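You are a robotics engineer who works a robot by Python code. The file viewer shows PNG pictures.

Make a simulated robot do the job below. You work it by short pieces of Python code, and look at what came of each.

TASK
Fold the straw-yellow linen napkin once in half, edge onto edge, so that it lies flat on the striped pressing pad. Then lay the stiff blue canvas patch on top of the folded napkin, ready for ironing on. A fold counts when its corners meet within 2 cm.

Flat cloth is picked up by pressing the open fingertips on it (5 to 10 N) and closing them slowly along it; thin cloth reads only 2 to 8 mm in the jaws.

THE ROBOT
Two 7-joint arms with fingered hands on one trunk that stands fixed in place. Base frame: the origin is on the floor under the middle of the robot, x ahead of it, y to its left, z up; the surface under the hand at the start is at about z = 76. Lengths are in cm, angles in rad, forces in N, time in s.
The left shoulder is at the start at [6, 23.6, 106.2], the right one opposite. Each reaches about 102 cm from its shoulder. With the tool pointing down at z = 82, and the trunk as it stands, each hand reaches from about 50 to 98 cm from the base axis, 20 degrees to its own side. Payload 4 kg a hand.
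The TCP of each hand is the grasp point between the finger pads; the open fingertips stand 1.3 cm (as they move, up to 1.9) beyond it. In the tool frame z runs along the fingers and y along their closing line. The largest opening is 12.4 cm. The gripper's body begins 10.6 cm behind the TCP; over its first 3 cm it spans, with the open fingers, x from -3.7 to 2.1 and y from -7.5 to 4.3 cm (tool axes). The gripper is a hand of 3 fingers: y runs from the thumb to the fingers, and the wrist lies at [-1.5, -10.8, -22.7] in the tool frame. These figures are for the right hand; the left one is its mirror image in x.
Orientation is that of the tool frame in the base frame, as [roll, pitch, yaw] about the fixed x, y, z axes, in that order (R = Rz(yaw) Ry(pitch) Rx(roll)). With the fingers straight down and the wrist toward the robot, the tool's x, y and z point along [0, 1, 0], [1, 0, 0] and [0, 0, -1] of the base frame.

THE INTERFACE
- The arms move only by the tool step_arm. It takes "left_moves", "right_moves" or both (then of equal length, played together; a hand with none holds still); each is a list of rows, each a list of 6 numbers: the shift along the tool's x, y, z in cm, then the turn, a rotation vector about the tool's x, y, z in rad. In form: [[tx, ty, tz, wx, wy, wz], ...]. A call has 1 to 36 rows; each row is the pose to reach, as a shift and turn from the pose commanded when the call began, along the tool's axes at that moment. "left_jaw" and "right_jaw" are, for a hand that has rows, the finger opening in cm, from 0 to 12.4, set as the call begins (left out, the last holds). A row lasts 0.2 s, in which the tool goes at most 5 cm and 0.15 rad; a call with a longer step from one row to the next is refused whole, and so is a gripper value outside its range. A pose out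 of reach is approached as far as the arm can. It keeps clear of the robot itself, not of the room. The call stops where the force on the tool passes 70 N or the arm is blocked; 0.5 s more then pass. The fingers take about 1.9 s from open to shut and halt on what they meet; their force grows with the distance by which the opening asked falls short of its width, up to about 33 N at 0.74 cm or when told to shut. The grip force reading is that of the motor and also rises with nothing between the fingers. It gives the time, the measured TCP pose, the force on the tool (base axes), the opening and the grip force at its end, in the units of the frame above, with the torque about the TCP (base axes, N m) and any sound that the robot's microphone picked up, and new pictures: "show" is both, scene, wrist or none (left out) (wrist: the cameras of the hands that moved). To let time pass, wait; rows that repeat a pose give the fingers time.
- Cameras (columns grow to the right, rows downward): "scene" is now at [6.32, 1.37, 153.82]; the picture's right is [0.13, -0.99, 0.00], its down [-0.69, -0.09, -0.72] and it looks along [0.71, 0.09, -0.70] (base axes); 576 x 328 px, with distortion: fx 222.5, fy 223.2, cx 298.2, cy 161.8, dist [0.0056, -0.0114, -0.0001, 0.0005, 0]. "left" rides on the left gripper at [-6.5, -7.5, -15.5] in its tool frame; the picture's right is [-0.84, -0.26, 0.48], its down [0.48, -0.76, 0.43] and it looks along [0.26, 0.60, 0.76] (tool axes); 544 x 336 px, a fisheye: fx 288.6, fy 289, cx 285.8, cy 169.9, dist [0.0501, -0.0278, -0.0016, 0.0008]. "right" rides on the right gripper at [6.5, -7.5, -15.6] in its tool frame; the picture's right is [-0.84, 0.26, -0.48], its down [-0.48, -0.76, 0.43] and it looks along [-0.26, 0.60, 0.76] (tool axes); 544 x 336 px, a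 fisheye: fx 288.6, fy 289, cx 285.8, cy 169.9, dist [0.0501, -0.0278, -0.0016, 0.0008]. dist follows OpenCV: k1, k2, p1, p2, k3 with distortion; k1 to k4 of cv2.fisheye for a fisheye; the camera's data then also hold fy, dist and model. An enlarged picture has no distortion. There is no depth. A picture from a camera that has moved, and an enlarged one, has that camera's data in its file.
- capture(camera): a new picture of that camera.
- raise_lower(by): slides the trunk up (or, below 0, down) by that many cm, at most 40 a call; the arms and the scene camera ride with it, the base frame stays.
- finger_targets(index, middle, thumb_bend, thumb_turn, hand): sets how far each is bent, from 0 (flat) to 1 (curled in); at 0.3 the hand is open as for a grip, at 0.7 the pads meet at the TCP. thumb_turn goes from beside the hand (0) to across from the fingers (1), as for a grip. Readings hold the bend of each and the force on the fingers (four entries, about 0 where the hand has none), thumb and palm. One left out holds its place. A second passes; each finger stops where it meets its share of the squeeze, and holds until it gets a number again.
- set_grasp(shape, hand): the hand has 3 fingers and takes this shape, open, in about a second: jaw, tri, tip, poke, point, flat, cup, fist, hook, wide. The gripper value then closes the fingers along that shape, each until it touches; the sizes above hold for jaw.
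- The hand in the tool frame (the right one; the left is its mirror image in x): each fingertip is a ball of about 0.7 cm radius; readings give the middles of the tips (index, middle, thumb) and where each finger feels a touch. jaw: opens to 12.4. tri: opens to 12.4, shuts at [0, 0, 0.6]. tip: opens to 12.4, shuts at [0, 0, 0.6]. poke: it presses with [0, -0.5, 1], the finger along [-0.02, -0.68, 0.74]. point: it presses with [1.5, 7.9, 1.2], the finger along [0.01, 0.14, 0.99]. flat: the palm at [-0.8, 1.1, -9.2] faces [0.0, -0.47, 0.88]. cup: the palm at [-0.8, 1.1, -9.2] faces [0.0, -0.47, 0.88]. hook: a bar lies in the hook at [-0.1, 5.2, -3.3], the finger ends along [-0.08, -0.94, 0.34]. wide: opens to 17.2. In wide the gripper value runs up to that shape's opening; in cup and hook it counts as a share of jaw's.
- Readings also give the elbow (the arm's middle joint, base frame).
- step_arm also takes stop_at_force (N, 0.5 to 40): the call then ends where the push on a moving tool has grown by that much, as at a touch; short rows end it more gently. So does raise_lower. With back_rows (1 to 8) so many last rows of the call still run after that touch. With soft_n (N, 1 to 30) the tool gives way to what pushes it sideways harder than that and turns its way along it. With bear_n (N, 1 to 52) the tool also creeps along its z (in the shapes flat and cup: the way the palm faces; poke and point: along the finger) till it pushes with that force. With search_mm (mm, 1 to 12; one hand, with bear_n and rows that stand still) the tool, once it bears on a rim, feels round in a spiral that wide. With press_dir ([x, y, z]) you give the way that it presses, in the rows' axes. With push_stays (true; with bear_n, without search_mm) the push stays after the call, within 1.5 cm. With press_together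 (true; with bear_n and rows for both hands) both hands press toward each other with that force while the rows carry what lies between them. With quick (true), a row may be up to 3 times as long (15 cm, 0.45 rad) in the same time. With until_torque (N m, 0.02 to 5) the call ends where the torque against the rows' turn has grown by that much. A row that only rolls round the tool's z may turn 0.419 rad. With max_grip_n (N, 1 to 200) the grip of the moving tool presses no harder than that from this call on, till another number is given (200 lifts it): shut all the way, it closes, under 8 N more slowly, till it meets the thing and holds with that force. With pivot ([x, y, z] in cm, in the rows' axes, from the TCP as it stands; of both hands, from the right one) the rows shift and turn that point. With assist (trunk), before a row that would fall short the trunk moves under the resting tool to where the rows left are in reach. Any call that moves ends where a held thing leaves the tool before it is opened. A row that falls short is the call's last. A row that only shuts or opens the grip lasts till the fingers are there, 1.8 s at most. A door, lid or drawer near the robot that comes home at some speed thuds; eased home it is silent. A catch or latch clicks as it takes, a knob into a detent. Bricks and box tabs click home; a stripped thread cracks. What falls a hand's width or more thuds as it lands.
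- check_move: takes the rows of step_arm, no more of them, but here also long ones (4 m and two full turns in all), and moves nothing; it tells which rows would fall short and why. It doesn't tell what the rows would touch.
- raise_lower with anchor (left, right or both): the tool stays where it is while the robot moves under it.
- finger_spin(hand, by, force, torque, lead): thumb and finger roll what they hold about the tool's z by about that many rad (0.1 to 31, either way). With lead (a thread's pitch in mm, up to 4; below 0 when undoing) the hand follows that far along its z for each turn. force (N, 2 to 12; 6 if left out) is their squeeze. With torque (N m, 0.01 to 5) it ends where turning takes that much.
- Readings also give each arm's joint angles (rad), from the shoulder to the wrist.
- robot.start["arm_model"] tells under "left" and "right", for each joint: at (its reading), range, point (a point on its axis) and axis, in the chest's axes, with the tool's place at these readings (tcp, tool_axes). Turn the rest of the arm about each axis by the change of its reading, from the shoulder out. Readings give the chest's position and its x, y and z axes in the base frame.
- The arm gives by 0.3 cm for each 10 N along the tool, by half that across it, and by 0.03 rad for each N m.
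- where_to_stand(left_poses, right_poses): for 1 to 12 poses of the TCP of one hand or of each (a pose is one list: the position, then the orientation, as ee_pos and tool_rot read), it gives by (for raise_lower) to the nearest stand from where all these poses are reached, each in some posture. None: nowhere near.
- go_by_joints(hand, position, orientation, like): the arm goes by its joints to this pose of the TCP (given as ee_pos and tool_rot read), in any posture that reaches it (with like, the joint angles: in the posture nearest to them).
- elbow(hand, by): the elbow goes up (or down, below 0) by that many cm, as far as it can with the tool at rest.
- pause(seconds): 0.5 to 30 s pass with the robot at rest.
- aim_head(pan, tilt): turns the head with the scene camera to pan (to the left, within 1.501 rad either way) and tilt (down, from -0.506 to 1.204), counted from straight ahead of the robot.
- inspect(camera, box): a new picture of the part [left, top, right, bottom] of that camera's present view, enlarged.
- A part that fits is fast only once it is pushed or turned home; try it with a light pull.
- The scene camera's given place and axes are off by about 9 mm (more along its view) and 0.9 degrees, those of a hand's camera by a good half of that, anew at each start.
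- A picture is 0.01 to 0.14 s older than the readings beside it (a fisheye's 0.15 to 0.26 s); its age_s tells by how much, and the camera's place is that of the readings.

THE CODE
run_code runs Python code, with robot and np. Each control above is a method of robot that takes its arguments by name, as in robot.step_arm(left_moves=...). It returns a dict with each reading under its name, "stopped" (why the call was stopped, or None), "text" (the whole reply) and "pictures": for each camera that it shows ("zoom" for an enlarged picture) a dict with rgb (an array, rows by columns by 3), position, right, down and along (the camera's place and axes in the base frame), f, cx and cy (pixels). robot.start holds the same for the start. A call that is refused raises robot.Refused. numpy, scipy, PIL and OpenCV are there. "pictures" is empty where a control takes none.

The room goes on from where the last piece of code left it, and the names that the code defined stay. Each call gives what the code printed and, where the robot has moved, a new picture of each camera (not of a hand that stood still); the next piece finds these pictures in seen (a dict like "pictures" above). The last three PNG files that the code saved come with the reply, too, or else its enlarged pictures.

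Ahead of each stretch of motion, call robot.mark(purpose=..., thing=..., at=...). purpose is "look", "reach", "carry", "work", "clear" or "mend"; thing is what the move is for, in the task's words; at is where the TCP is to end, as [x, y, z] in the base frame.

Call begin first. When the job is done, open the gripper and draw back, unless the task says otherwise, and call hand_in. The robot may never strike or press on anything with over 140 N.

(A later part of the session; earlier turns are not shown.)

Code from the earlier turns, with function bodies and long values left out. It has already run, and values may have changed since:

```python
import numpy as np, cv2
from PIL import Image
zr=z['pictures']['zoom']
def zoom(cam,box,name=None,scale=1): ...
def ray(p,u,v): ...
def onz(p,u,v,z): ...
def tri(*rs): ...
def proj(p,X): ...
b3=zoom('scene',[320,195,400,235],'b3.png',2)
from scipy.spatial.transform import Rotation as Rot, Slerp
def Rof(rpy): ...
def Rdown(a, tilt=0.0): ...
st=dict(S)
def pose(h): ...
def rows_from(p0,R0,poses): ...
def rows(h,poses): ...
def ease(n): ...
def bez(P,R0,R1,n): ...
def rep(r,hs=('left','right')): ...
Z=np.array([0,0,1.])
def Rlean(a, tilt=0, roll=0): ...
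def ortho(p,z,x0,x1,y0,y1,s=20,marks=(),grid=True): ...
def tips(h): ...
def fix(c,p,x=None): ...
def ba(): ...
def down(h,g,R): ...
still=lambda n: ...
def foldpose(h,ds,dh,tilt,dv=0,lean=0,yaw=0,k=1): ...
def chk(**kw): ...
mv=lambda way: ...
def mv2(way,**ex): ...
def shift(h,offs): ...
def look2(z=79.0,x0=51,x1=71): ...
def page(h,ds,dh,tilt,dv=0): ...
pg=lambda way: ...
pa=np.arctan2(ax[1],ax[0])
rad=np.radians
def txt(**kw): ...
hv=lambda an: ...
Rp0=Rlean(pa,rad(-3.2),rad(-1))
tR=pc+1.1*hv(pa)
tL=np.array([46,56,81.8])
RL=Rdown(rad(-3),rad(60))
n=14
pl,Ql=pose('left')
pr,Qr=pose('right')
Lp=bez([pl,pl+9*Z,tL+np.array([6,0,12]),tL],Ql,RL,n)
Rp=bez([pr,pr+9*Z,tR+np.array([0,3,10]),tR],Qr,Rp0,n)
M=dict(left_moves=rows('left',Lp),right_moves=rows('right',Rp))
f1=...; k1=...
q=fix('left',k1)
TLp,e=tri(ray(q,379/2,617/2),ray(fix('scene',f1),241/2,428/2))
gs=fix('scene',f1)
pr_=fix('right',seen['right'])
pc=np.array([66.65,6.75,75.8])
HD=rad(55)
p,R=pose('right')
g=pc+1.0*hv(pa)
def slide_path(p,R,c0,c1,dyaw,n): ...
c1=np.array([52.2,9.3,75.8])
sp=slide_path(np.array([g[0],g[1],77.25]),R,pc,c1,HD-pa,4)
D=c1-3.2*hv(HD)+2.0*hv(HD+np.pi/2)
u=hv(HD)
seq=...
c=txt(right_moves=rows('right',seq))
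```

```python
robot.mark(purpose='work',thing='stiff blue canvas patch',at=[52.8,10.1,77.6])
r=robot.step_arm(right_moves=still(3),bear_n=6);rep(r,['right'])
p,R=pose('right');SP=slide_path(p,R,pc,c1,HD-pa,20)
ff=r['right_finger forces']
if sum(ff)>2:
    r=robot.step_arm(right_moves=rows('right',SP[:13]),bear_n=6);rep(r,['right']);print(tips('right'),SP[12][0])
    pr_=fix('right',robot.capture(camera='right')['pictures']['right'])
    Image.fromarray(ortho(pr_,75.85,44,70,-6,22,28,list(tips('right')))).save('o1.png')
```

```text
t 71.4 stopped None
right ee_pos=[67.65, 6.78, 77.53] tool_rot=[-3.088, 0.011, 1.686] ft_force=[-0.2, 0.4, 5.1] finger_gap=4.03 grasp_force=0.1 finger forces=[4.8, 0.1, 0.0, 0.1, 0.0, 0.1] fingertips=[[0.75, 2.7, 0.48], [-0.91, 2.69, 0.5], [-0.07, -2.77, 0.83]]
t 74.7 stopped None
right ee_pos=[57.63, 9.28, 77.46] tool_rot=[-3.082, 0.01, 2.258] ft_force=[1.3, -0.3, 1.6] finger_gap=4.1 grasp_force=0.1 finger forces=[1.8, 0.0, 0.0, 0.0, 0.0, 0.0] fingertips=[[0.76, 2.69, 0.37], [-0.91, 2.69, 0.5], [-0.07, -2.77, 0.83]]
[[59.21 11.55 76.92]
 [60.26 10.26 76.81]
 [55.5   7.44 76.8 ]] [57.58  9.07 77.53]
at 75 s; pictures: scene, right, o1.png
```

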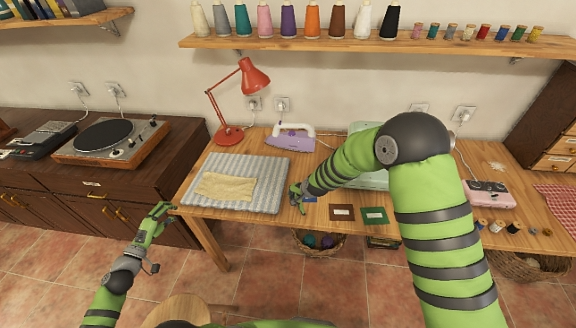

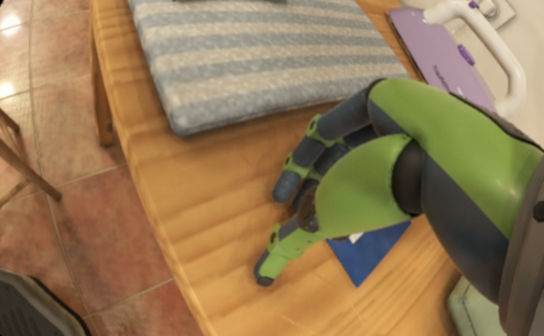

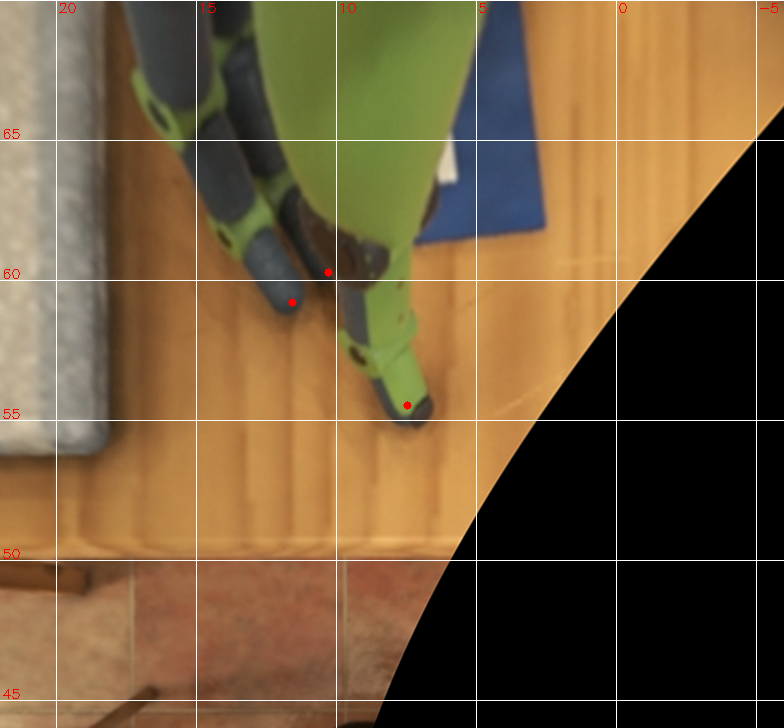

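```python
r=robot.pause(seconds=1.0);print(r['text'])
n1=zoom('scene',[282,180,322,212],'n1.png',2)
n2=zoom('right',[255,160,325,225],'n2.png',1.6)
sc=fix('scene',n1);print(proj(sc,tips('right'))*2)
```

```text
t: 75.7
left_ee_pos: [46.12, 55.88, 81.98]
left_tool_rot: [2.091, -0.002, 1.518]
left_ft_force: [0.6, 0.5, 0.1]
left_mean force: [0.19, -0.23, 0.04]
left_ft_torque: [0.04, -0.02, -0.02]
left_finger_gap: 3.25
left_grasp_force: 0.0
left_shape: jaw
left_bend: [0.6, 0.6, 0.6, 1.0]
left_finger forces: [0.0, 0.1, 0.0, 0.0, 0.1, 0.0]
left_fingertips: [[-0.81, 2.24, 0.58], [0.92, 2.27, 0.44], [-0.05, -2.44, 0.75]]
left_joint angles: [2.26, 1.855, 1.51, 2.135, -0.264, 0.222, -1.913]
left_elbow: [-15.03, 49.84, 84.55]
right_ee_pos: [57.62, 9.13, 77.42]
right_tool_rot: [-3.082, 0.008, 2.258]
right_ft_force: [0.0, -0.5, 3.0]
right_mean force: [1.05, 0.02, 2.67]
right_ft_torque: [0.05, -0.03, 0.0]
right_finger_gap: 4.09
right_grasp_force: 0.1
right_shape: jaw
right_bend: [0.57, 0.57, 0.57, 1.0]
right_finger forces: [2.5, 0.0, 0.1, 0.0, 0.0, 0.0]
right_fingertips: [[0.79, 2.67, 0.44], [-0.91, 2.69, 0.5], [-0.07, -2.77, 0.83]]
right_touch: [[1.04, 2.61, 1.3], -, -]
right_joint angles: [-0.613, 0.956, -0.192, 1.868, 0.332, -0.091, -0.574]
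right_elbow: [34.86, -12.43, 131.26]
trunk travel left (down, up): [-42.4, 16.6]
chest position: [0.18, 0.18, 106.03]
chest axes: [[1.0, 0.0, -0.001], [0.0, 1.0, -0.0015], [0.001, 0.0015, 1.0]]
head pan, tilt: [0.131, 0.77]
[[411.67 482.84]
 [481.75 449.93]
 [591.92 662.92]]
at 76 s; pictures: scene, n1.png, n2.png
```

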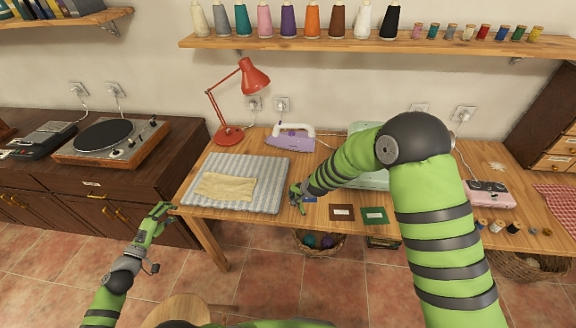

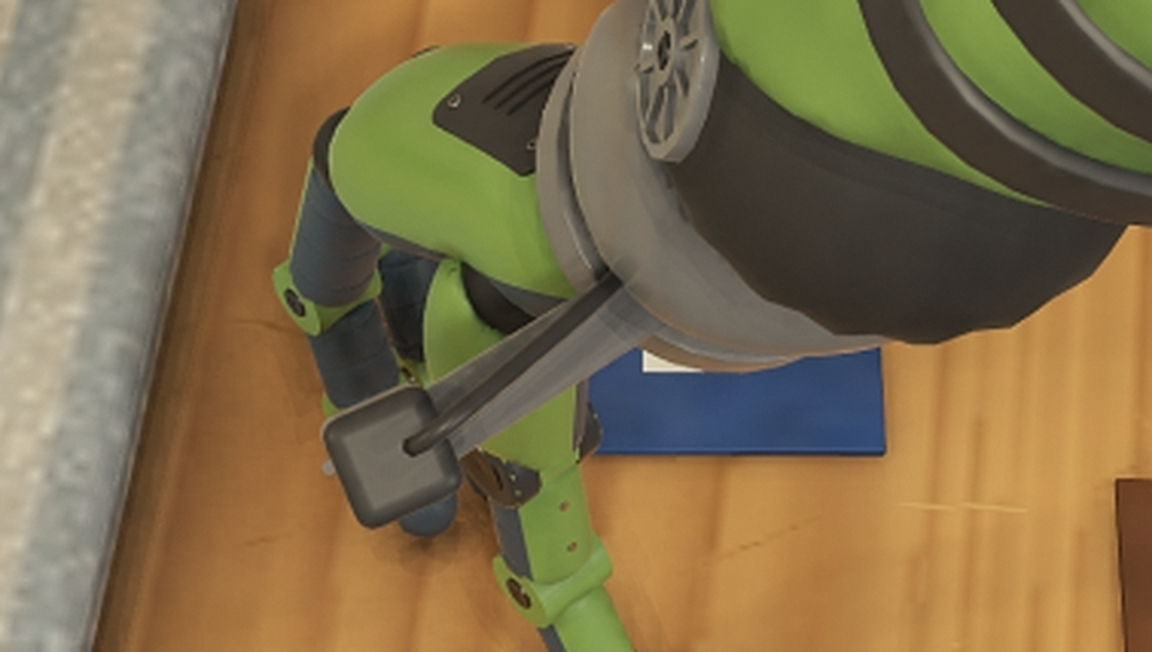

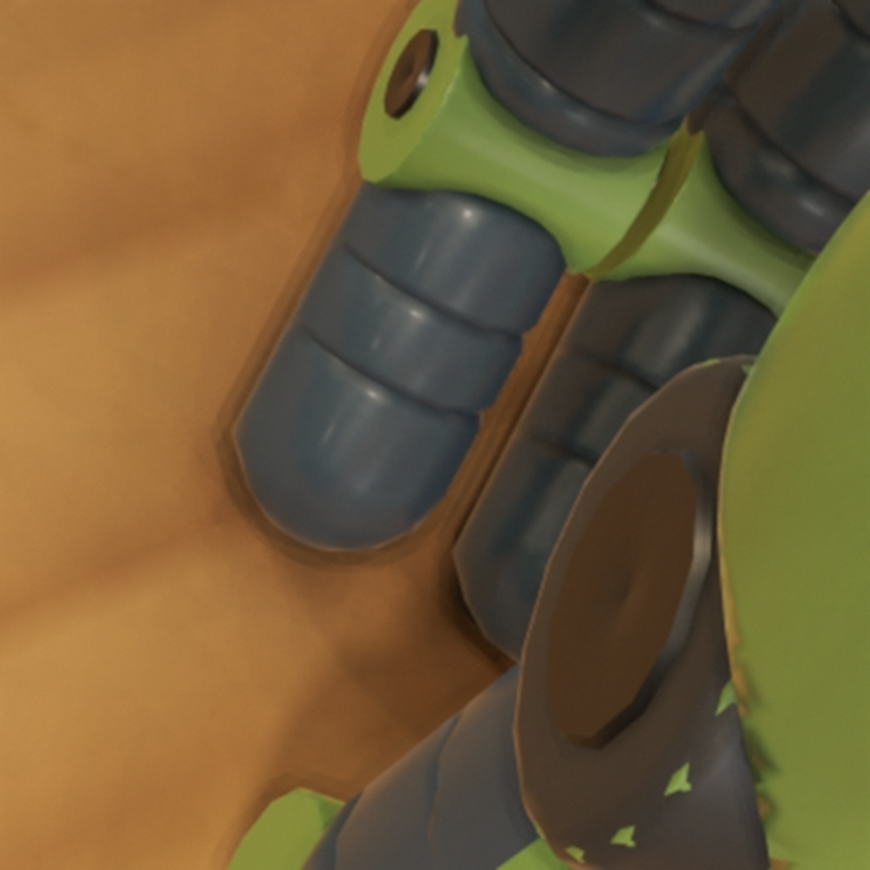

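```python
p,R=pose('right')
pc=np.array([66.4,7.1,75.85]);Rp1=Rlean(pa,rad(0),rad(2.8))
t=np.array([pc[0],pc[1],79.0])
path=bez([p,p+4*Z,t+2.5*Z,t],R,Rp1,9)
c=txt(right_moves=rows('right',path));print(c)
robot.mark(purpose='mend',thing='stiff blue canvas patch',at=[66.4,7.1,77.4])
r=robot.step_arm(right_moves=rows('right',path),right_jaw=10.2);rep(r,['right']);print(tips('right'))
pr_=fix('right',robot.capture(camera='right')['pictures']['right'])
Image.fromarray(ortho(pr_,75.85,56,78,-4,18,40,list(tips('right')))).save('o1.png')
m1=zoom('right',[160,120,350,336],'m1.png',1.6)
```

```text
['every row is in reach']
t 77.9 stopped None
right ee_pos=[66.45, 7.03, 78.99] tool_rot=[-3.14, -0.049, 1.69] ft_force=[0.6, 0.3, 0.1] finger_gap=10.29 grasp_force=0.0 finger forces=[0.0, 0.1, 0.0, 0.0, 0.1, 0.0] fingertips=[[0.89, 5.81, 0.54], [-0.98, 5.8, 0.56], [0.0, -5.92, 0.36]]
[[72.11  8.63 78.48]
 [72.32  6.78 78.37]
 [60.57  6.34 78.64]]
at 78 s; pictures: scene, right, o1.png, m1.png
```

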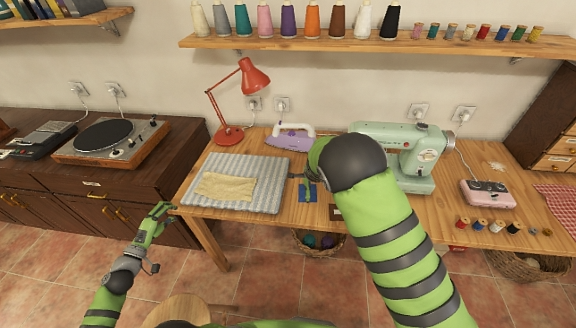

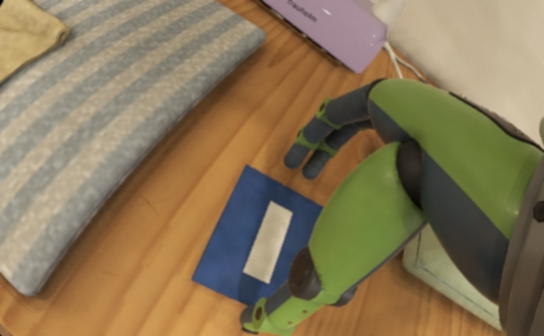

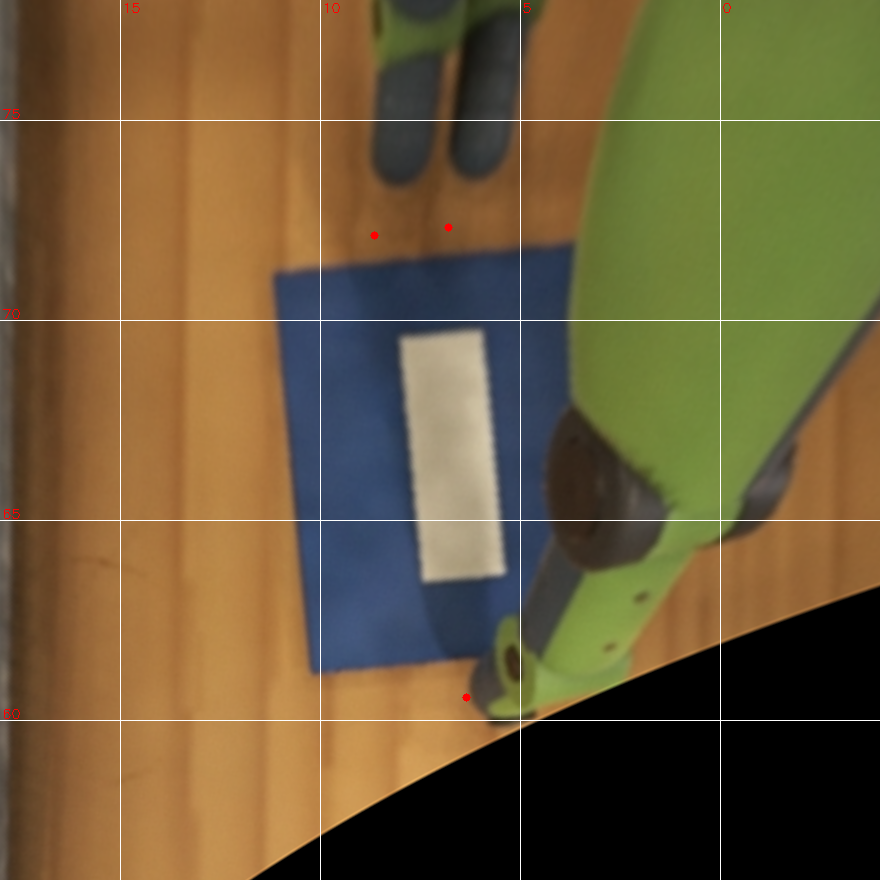

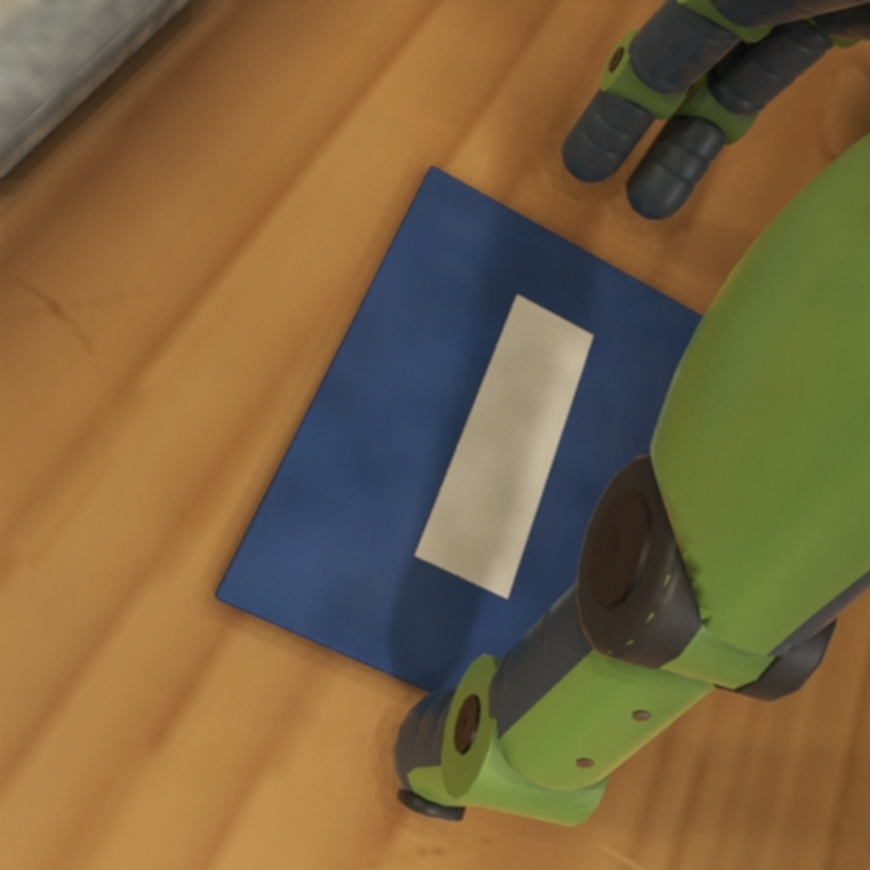

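```python
pc=np.array([66.6,6.72,75.85]);Rp1=Rlean(pa,rad(0.9),rad(2.8))
robot.mark(purpose='reach',thing='stiff blue canvas patch',at=[66.6,6.7,77.3])
r=robot.step_arm(right_moves=rows('right',[(np.array([pc[0],pc[1]-0.03,z]),Rp1) for z in(78.5,78.05,77.75,77.55,77.4,77.25,77.1,76.95,76.8)]),stop_at_force=3);rep(r,['right']);print(r.get('right_touch'))
r=robot.step_arm(right_moves=still(4),bear_n=8);rep(r,['right']);print(r.get('right_touch'),r.get('right_mean force'),r['right_ft_torque']);print(tips('right'))
m1=zoom('right',[160,120,350,336],'m1.png',1.6)
n1=zoom('scene',[290,176,326,210],'n1.png',2)
```

```text
t 80.1 stopped stopped in row 8 (right hand): the force on the tool changed by as much as was asked; the commanded pose now lies on the row's line, as far along as the tool got
right ee_pos=[66.53, 6.76, 77.28] tool_rot=[3.127, -0.048, 1.681] ft_force=[0.5, 0.7, 0.6] finger_gap=10.2 grasp_force=0.0 finger forces=[0.0, 0.5, 0.0, 0.1, 0.0, 0.0] fingertips=[[0.89, 5.81, 0.54], [-0.96, 5.83, 0.48], [0.0, -5.92, 0.36]]
[None, [-1.5, 5.8, 1.33], None]
t 81.2 stopped None
right ee_pos=[66.67, 6.61, 77.19] tool_rot=[3.123, -0.046, 1.679] ft_force=[-0.4, -0.5, 8.4] finger_gap=10.18 grasp_force=0.0 finger forces=[0.0, 4.8, 0.0, 0.1, 3.7, 0.1] fingertips=[[0.89, 5.81, 0.54], [-0.91, 5.79, 0.48], [0.0, -5.92, 0.36]]
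[None, [-1.32, 5.84, 1.37], [-0.42, -6.37, 1.13]] [-0.41, -0.84, 6.92] [-0.11, -0.05, -0.05]
[[72.36  8.14 76.8 ]
 [72.53  6.35 76.78]
 [60.79  5.99 76.72]]
at 81 s; pictures: scene, right, m1.png, n1.png
```

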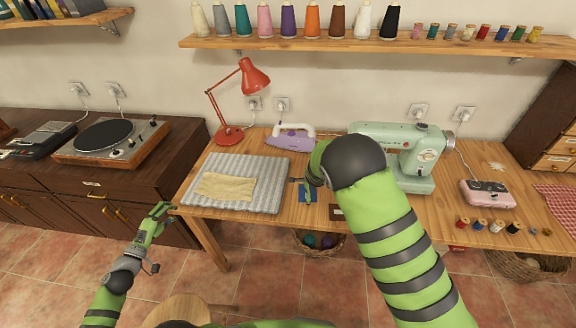

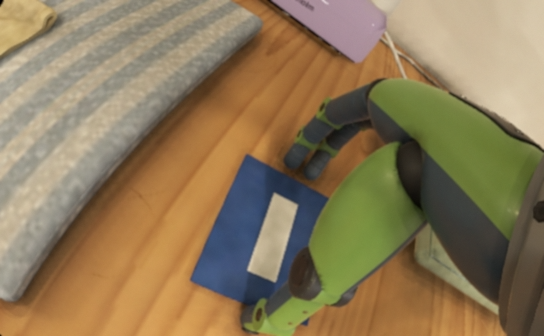

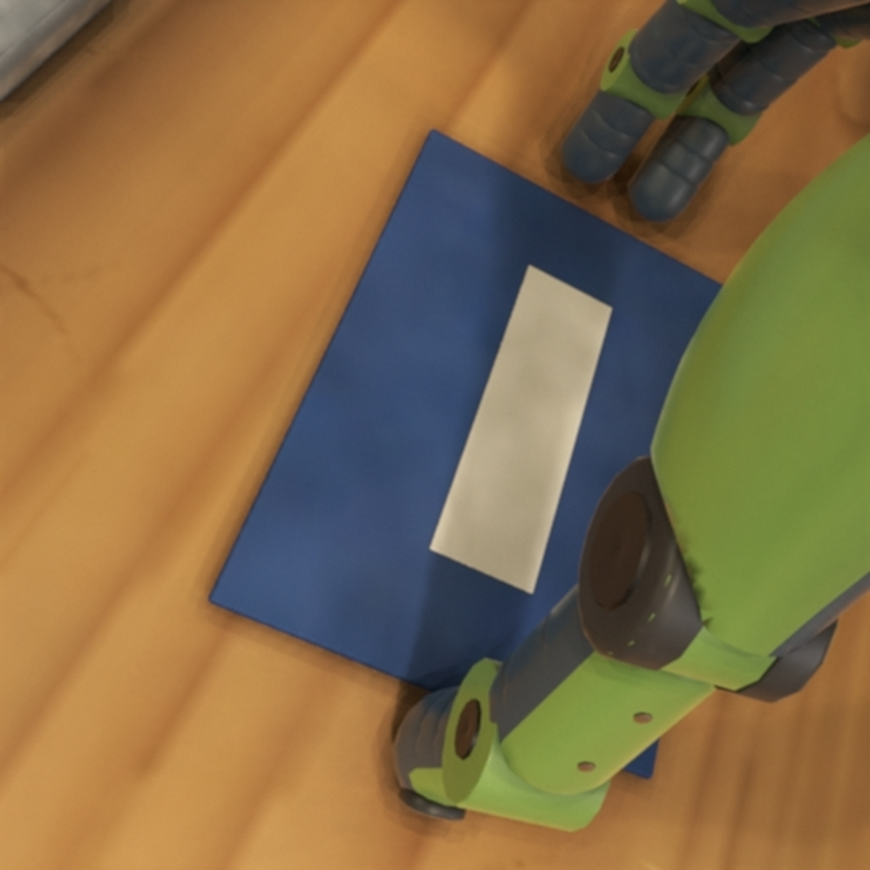

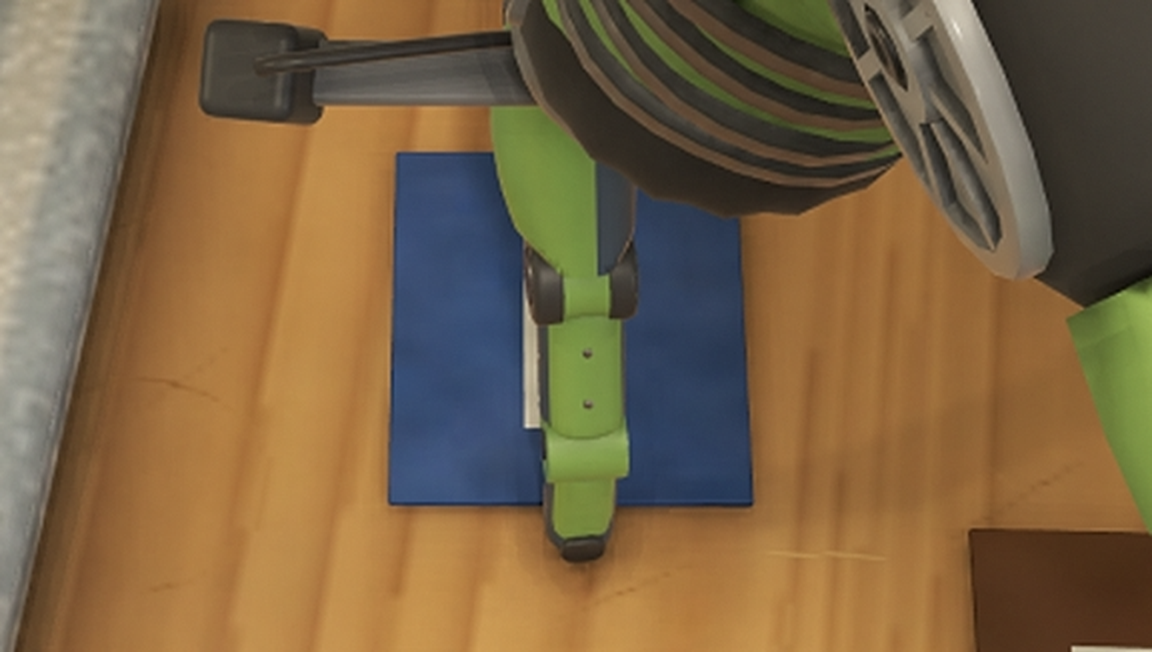

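```python
p,R=pose('right');R2=Rot.from_rotvec(rad(-1.7)*hv(pa)).as_matrix()@R
piv=p+R@np.array([0,0,1.25]);p2=piv-R2@np.array([0,0,1.25])
robot.mark(purpose='reach',thing='stiff blue canvas patch',at=[66.6,6.7,77.2])
r=robot.step_arm(right_moves=rows('right',[(p2,R2)]*2),bear_n=7);rep(r,['right']);print(r.get('right_touch'))
r=robot.step_arm(right_moves=still(5),bear_n=7,right_jaw=6.5,max_grip_n=7.5);rep(r,['right']);print(r.get('right_touch'),r.get('right_mean force'));print(tips('right'))
m1=zoom('right',[160,120,350,336],'m1.png',1.6)
n1=zoom('scene',[290,176,326,210],'n1.png',2)
```

```text
t 82.3 stopped None
right ee_pos=[66.63, 6.63, 77.23] tool_rot=[3.122, -0.015, 1.678] ft_force=[0.3, -0.9, 6.8] finger_gap=10.39 grasp_force=7.1 finger forces=[0.0, 3.5, 0.0, 0.1, 3.8, 0.1] fingertips=[[0.79, 5.86, 0.5], [-0.91, 5.79, 0.48], [0.02, -5.9, 0.47]]
[None, [-1.21, 5.84, 1.38], [-0.05, -6.34, 1.07]]
t 83.6 stopped None
right ee_pos=[66.49, 6.66, 77.34] tool_rot=[3.125, -0.019, 1.676] ft_force=[-1.3, 0.2, 6.0] finger_gap=8.6 grasp_force=7.7 finger forces=[2.4, 1.7, 0.0, 0.0, 4.3, 0.1] fingertips=[[0.66, 4.69, 0.49], [-0.9, 4.99, 0.59], [0.03, -5.12, 0.39]]
[[1.01, 4.86, 1.22], [-0.5, 4.79, 1.13], [-0.1, -5.14, 0.95]] [-1.43, 0.14, 7.47]
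[[71.09  7.82 76.94]
 [71.55  6.3  76.82]
 [61.4   6.16 76.87]]
at 84 s; pictures: scene, right, m1.png, n1.png
```

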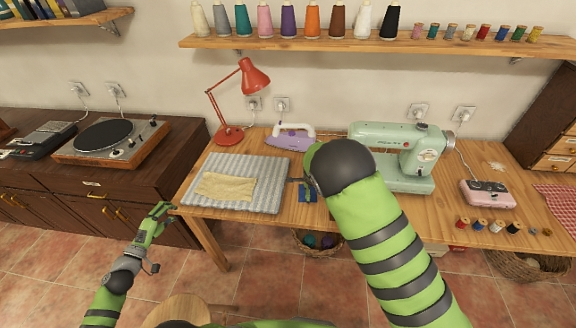

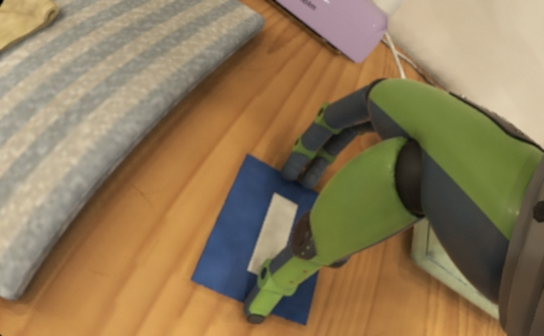

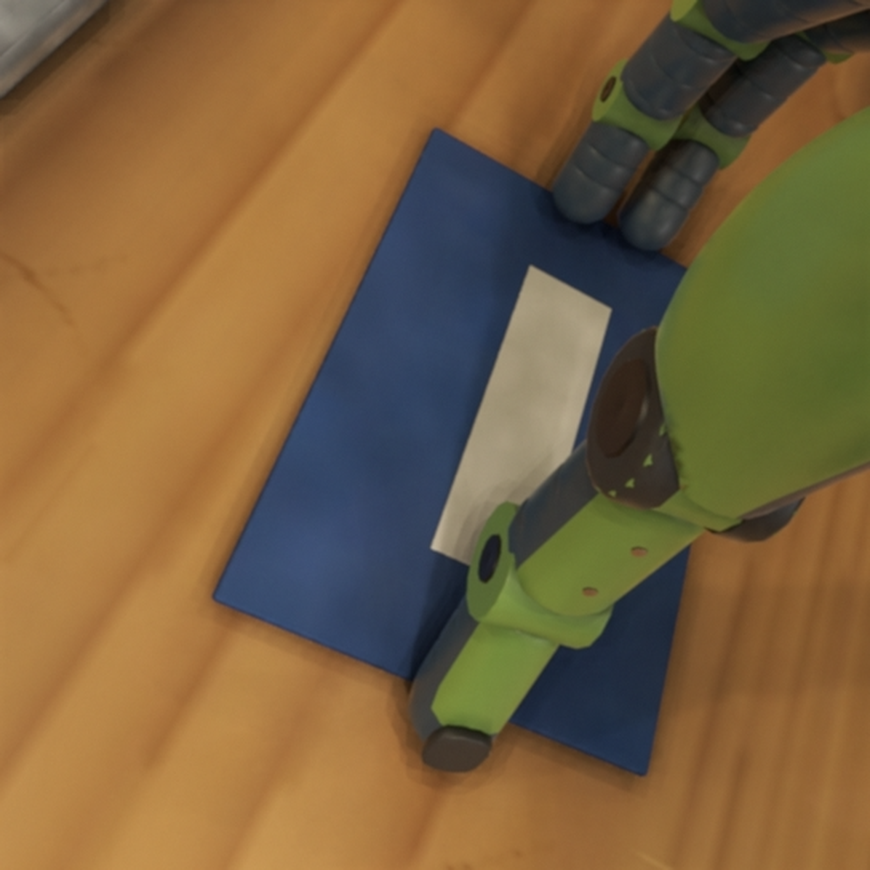

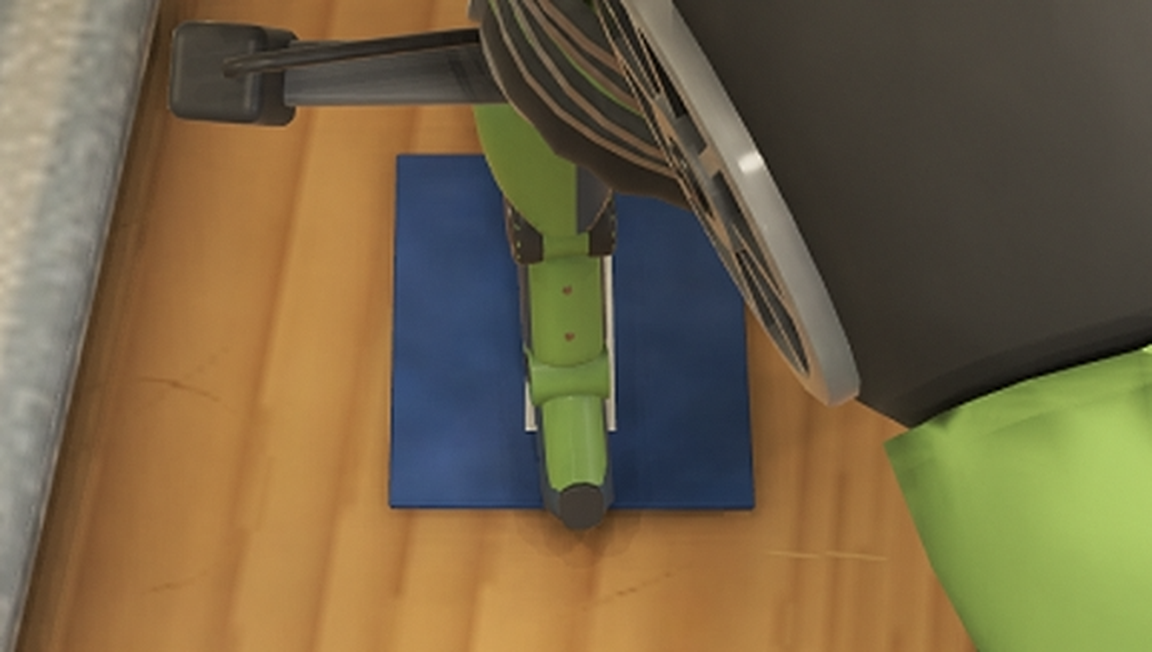

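```python
robot.mark(purpose='carry',thing='stiff blue canvas patch',at=[66.5,6.7,78.8])
r=robot.step_arm(right_moves=shift('right',[d*Z for d in(0.3,0.6,1.0,1.4,1.6)]));rep(r,['right']);print(r.get('right_touch'));print(tips('right'))
m1=zoom('right',[160,120,350,336],'m1.png',1.6)
n1=zoom('scene',[290,176,326,210],'n1.png',2)
```

```text
t 84.9 stopped stopped in row 5 (right hand): the held thing left the tool; the commanded pose is now the measured one
right ee_pos=[66.51, 6.64, 78.08] tool_rot=[3.122, -0.017, 1.679] ft_force=[0.8, -0.2, -0.2] finger_gap=6.82 grasp_force=7.6 finger forces=[0.0, 0.0, 0.1, 0.0, 0.1, 0.0] fingertips=[[0.85, 3.99, 0.51], [-0.99, 4.27, 0.49], [-0.04, -4.02, 0.62]]
None
[[70.39  7.92 77.66]
 [70.87  6.12 77.66]
 [62.53  6.18 77.38]]
at 85 s; pictures: scene, right, m1.png, n1.png
```

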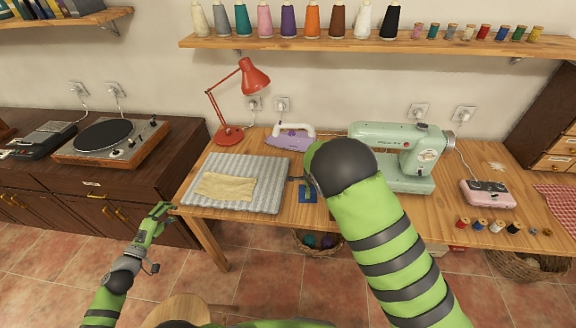

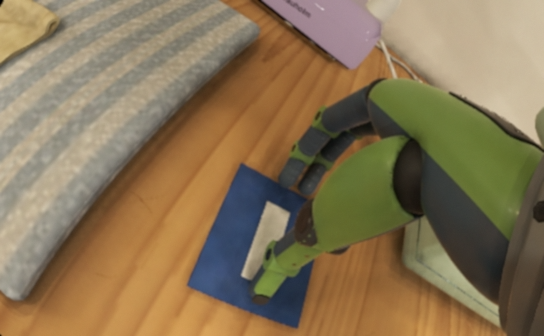

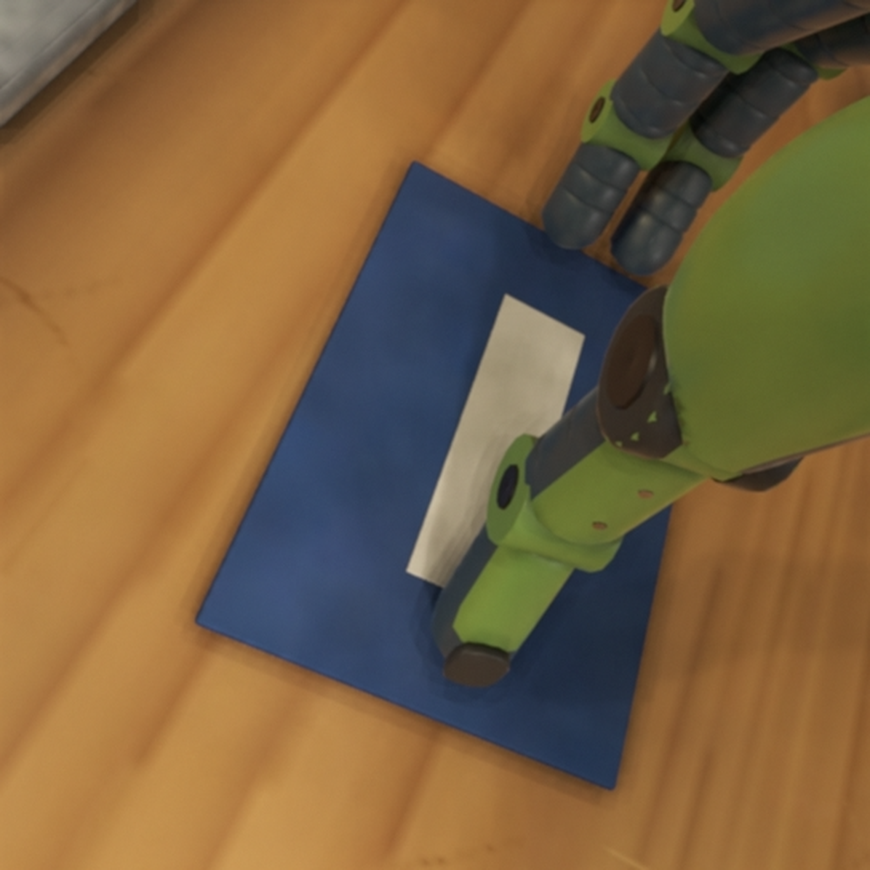

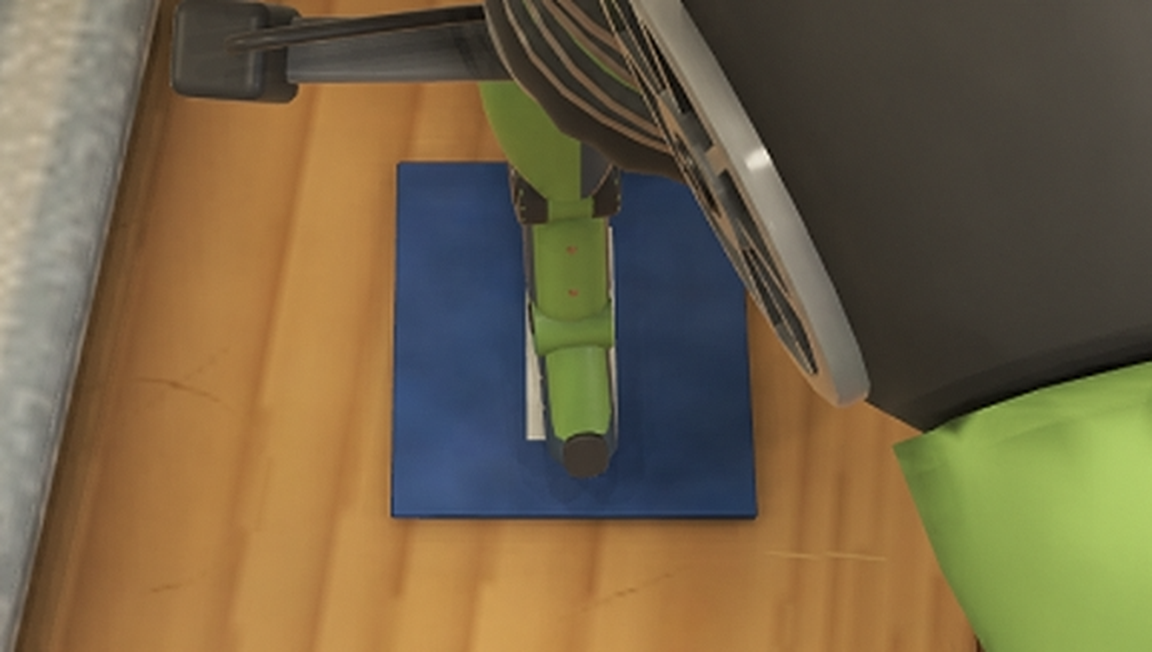

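```python
q=fix('right',m1);C=[onz(q,u/1.6,v/1.6,75.9) for u,v in[(413,162),(197,622),(615,789)]];pc=(C[0]+C[2])/2;print(C,pc,np.degrees(np.arctan2(*(C[0]-C[1])[[1,0]])))
TH=np.array([0,-2.25,0.8]);Rt=Rlean(pa,rad(6),0)
def at_thumb(x,R): return (np.array(x,float)-R@TH,R)
p,R=pose('right');t,_=at_thumb([pc[0],pc[1],77.9],Rt)
robot.mark(purpose='mend',thing='stiff blue canvas patch',at=[float(t[0]),float(t[1]),77.9])
r=robot.step_arm(right_moves=rows('right',bez([p,(p+t)/2+0.8*Z,t],R,Rt,4)),right_jaw=3.0,max_grip_n=15);rep(r,['right'])
r=robot.step_arm(right_moves=rows('right',[at_thumb([pc[0],pc[1],z],Rt) for z in(77.55,77.3,77.1,76.95,76.8,76.65,76.5,76.35)]),stop_at_force=3);rep(r,['right']);print(r.get('right_touch'),tips('right'))
```

```text
[array([70.53, 11.21, 75.9 ]), array([60.72, 10.08, 75.9 ]), array([61.64,  2.17, 75.9 ])] [66.09  6.69 75.9 ] 6.58525400606815
t 86.3 stopped None
right ee_pos=[68.17, 6.82, 79.07] tool_rot=[3.038, 0.002, 1.679] ft_force=[-0.2, 0.3, -0.5] finger_gap=2.96 grasp_force=0.0 finger forces=[0.0, 0.0, 0.0, 0.0, 0.1, 0.0] fingertips=[[0.73, 2.15, 0.47], [-0.85, 2.29, 0.49], [0.01, -2.25, 0.79]]
t 88.3 stopped stopped in row 7 (right hand): the force on the tool changed by as much as was asked; the commanded pose now lies on the row's line, as far along as the tool got
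right ee_pos=[68.23, 7.11, 77.95] tool_rot=[3.037, -0.006, 1.688] ft_force=[0.2, 0.1, 1.6] finger_gap=2.9 grasp_force=0.0 finger forces=[0.0, 0.0, 0.1, 0.0, 1.7, 0.0] fingertips=[[0.73, 2.15, 0.47], [-0.9, 2.19, 0.53], [0.01, -2.35, 0.82]]
[None, None, [-0.02, -2.31, 1.37]] [[70.32  8.09 77.71]
 [70.55  6.48 77.65]
 [65.99  6.86 76.89]]
at 88 s; pictures: scene, right
```

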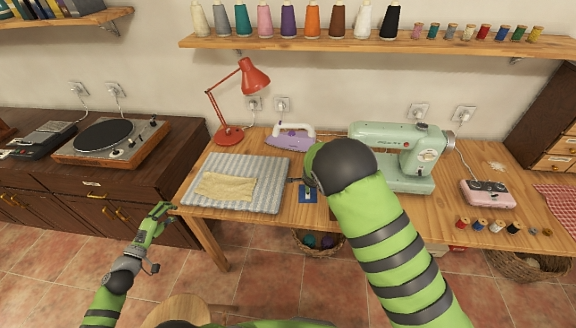

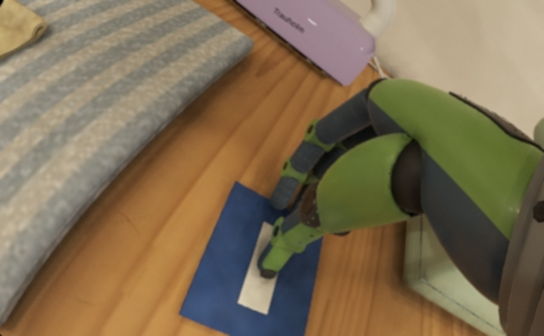

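```python
p,R=pose('right');c0=tips('right')[2];c1=np.array([51.6,9.5,c0[2]])
def slide_at(t):
    Q=Rot.from_euler('z',(rad(55)-pa)*t).as_matrix();return (c0+(c1-c0)*t+Q@(p-c0),Q@R)
robot.mark(purpose='work',thing='stiff blue canvas patch',at=[float(v) for v in slide_at(1)[0]])
r=robot.step_arm(right_moves=still(2)+rows('right',[slide_at(t) for t in(.015,.05,.095,.145,.195,.24,.275)]),bear_n=5);rep(r,['right']);print(r.get('right_touch'),tips('right'))
pr_=fix('right',robot.capture(camera='right')['pictures']['right'])
Image.fromarray(ortho(pr_,75.9,48,74,-4,20,32,list(tips('right')))).save('o1.png')
```

```text
t 90.8 stopped None
right ee_pos=[64.46, 8.24, 77.88] tool_rot=[3.034, -0.001, 1.919] ft_force=[2.9, -0.7, 7.6] finger_gap=2.89 grasp_force=0.1 finger forces=[0.1, 0.1, 0.0, 0.0, 7.9, 0.0] fingertips=[[0.73, 2.15, 0.47], [-0.9, 2.19, 0.53], [0.04, -2.16, 0.78]]
[None, None, [0.01, -2.22, 1.32]] [[66.27  9.67 77.64]
 [66.87  8.16 77.59]
 [62.51  7.57 76.87]]
at 91 s; pictures: scene, right, o1.png
```

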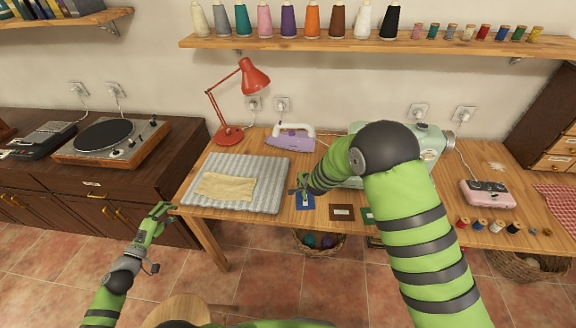

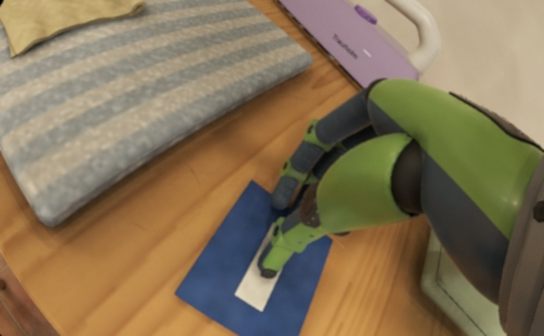

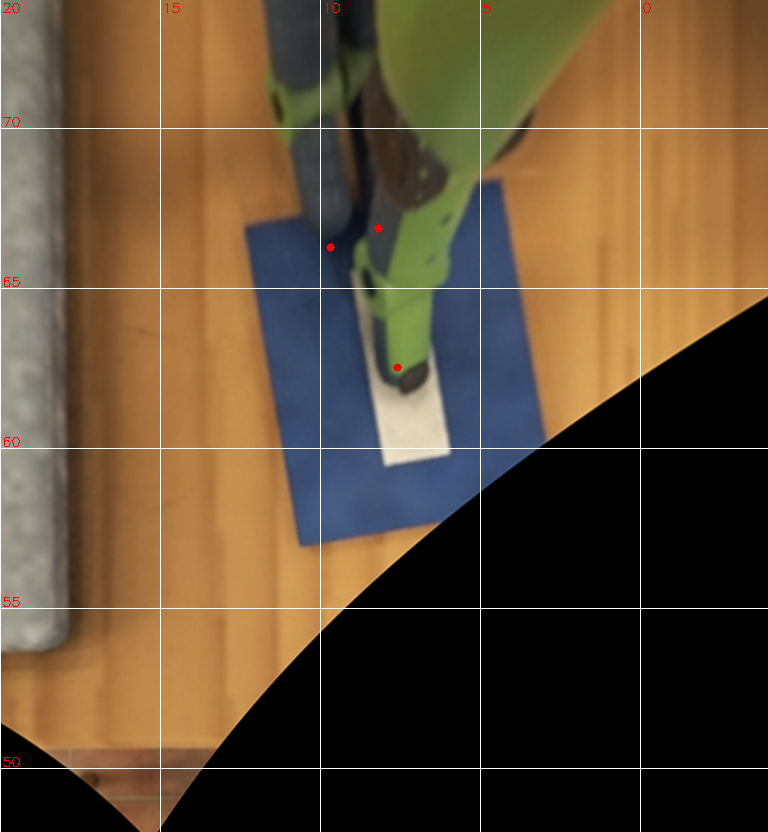

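```python
p,R=pose('right');c0=tips('right')[2];c1=np.array([51.7,10.3,c0[2]]);h0=np.arctan2(R[1,1],R[0,1])
def slide_at(t,hd):
    Q=Rot.from_euler('z',(rad(hd)-h0)*t).as_matrix();return (c0+(c1-c0)*t+Q@(p-c0),Q@R)
for hd,be in[(22,20),(28,20),(34,20),(28,28),(40,20)]:
    u=hv(rad(hd));D=np.array([48.4,9.8,76.2]);e=slide_at(1,35)
    seq=[slide_at(.5,35),e,(e[0]+3*Z-1*u,Rdown(rad(hd+4),rad(20))),(D+1*u+5*Z,Rdown(rad(hd+3),rad(40))),(D-2.5*u+3.5*Z,Rdown(rad(hd),rad(58))),(D-3.5*u+.8*Z,Rdown(rad(hd),rad(90-be))),(D,Rdown(rad(hd),rad(90-be))),
     ([50,13,85],Rdown(rad(hd+8),rad(68))),([58,27,87],Rdown(rad(hd+40),rad(62))),([64,38.5,82.5],Rdown(rad(86+hd-20),rad(60))),([64,37,80.5],Rdown(rad(86+hd-20),rad(30)))]
    print(hd,be,txt(right_moves=rows('right',seq)))
```

```text
22 20 ['every row is in reach']
28 20 ['every row is in reach']
34 20 ['every row is in reach']
28 28 ['every row is in reach']
40 20 ['R short: row 10, 11 (row 10: the arm is stretched; short by 1.4 cm and 0.052 rad; the last pose is in reach with the trunk moved by -5.0 cm']
at 91 s; pictures: scene
```

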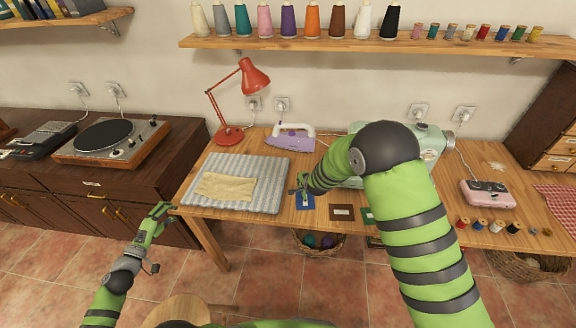

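```python
c1=np.array([51.35,10.2,c0[2]])
robot.mark(purpose='work',thing='stiff blue canvas patch',at=[float(v) for v in slide_at(1,36)[0]])
r=robot.step_arm(right_moves=rows('right',[slide_at(t,36) for t in ease(16)]),bear_n=5);rep(r,['right']);print(r.get('right_touch'),tips('right'),st['right_elbow'])
pr_=fix('right',robot.capture(camera='right')['pictures']['right'])
Image.fromarray(ortho(pr_,75.9,42,62,-2,20,40,list(tips('right')))).save('o1.png')
n1=zoom('scene',[270,195,330,240],'n1.png',2)
```

```text
t 94.5 stopped None
right ee_pos=[52.94, 11.5, 77.82] tool_rot=[3.037, 0.001, 2.194] ft_force=[0.8, -0.5, 5.3] finger_gap=2.86 grasp_force=0.1 finger forces=[0.0, 0.0, 0.1, 0.0, 5.8, 0.0] fingertips=[[0.73, 2.15, 0.47], [-0.9, 2.19, 0.53], [-0.02, -2.34, 0.77]]
[None, None, [-0.02, -2.35, 1.32]] [[54.29 13.37 77.58]
 [55.28 12.07 77.52]
 [51.13 10.17 76.81]] [32.87, -10.9, 132.91]
at 95 s; pictures: scene, right, o1.png, n1.png
```

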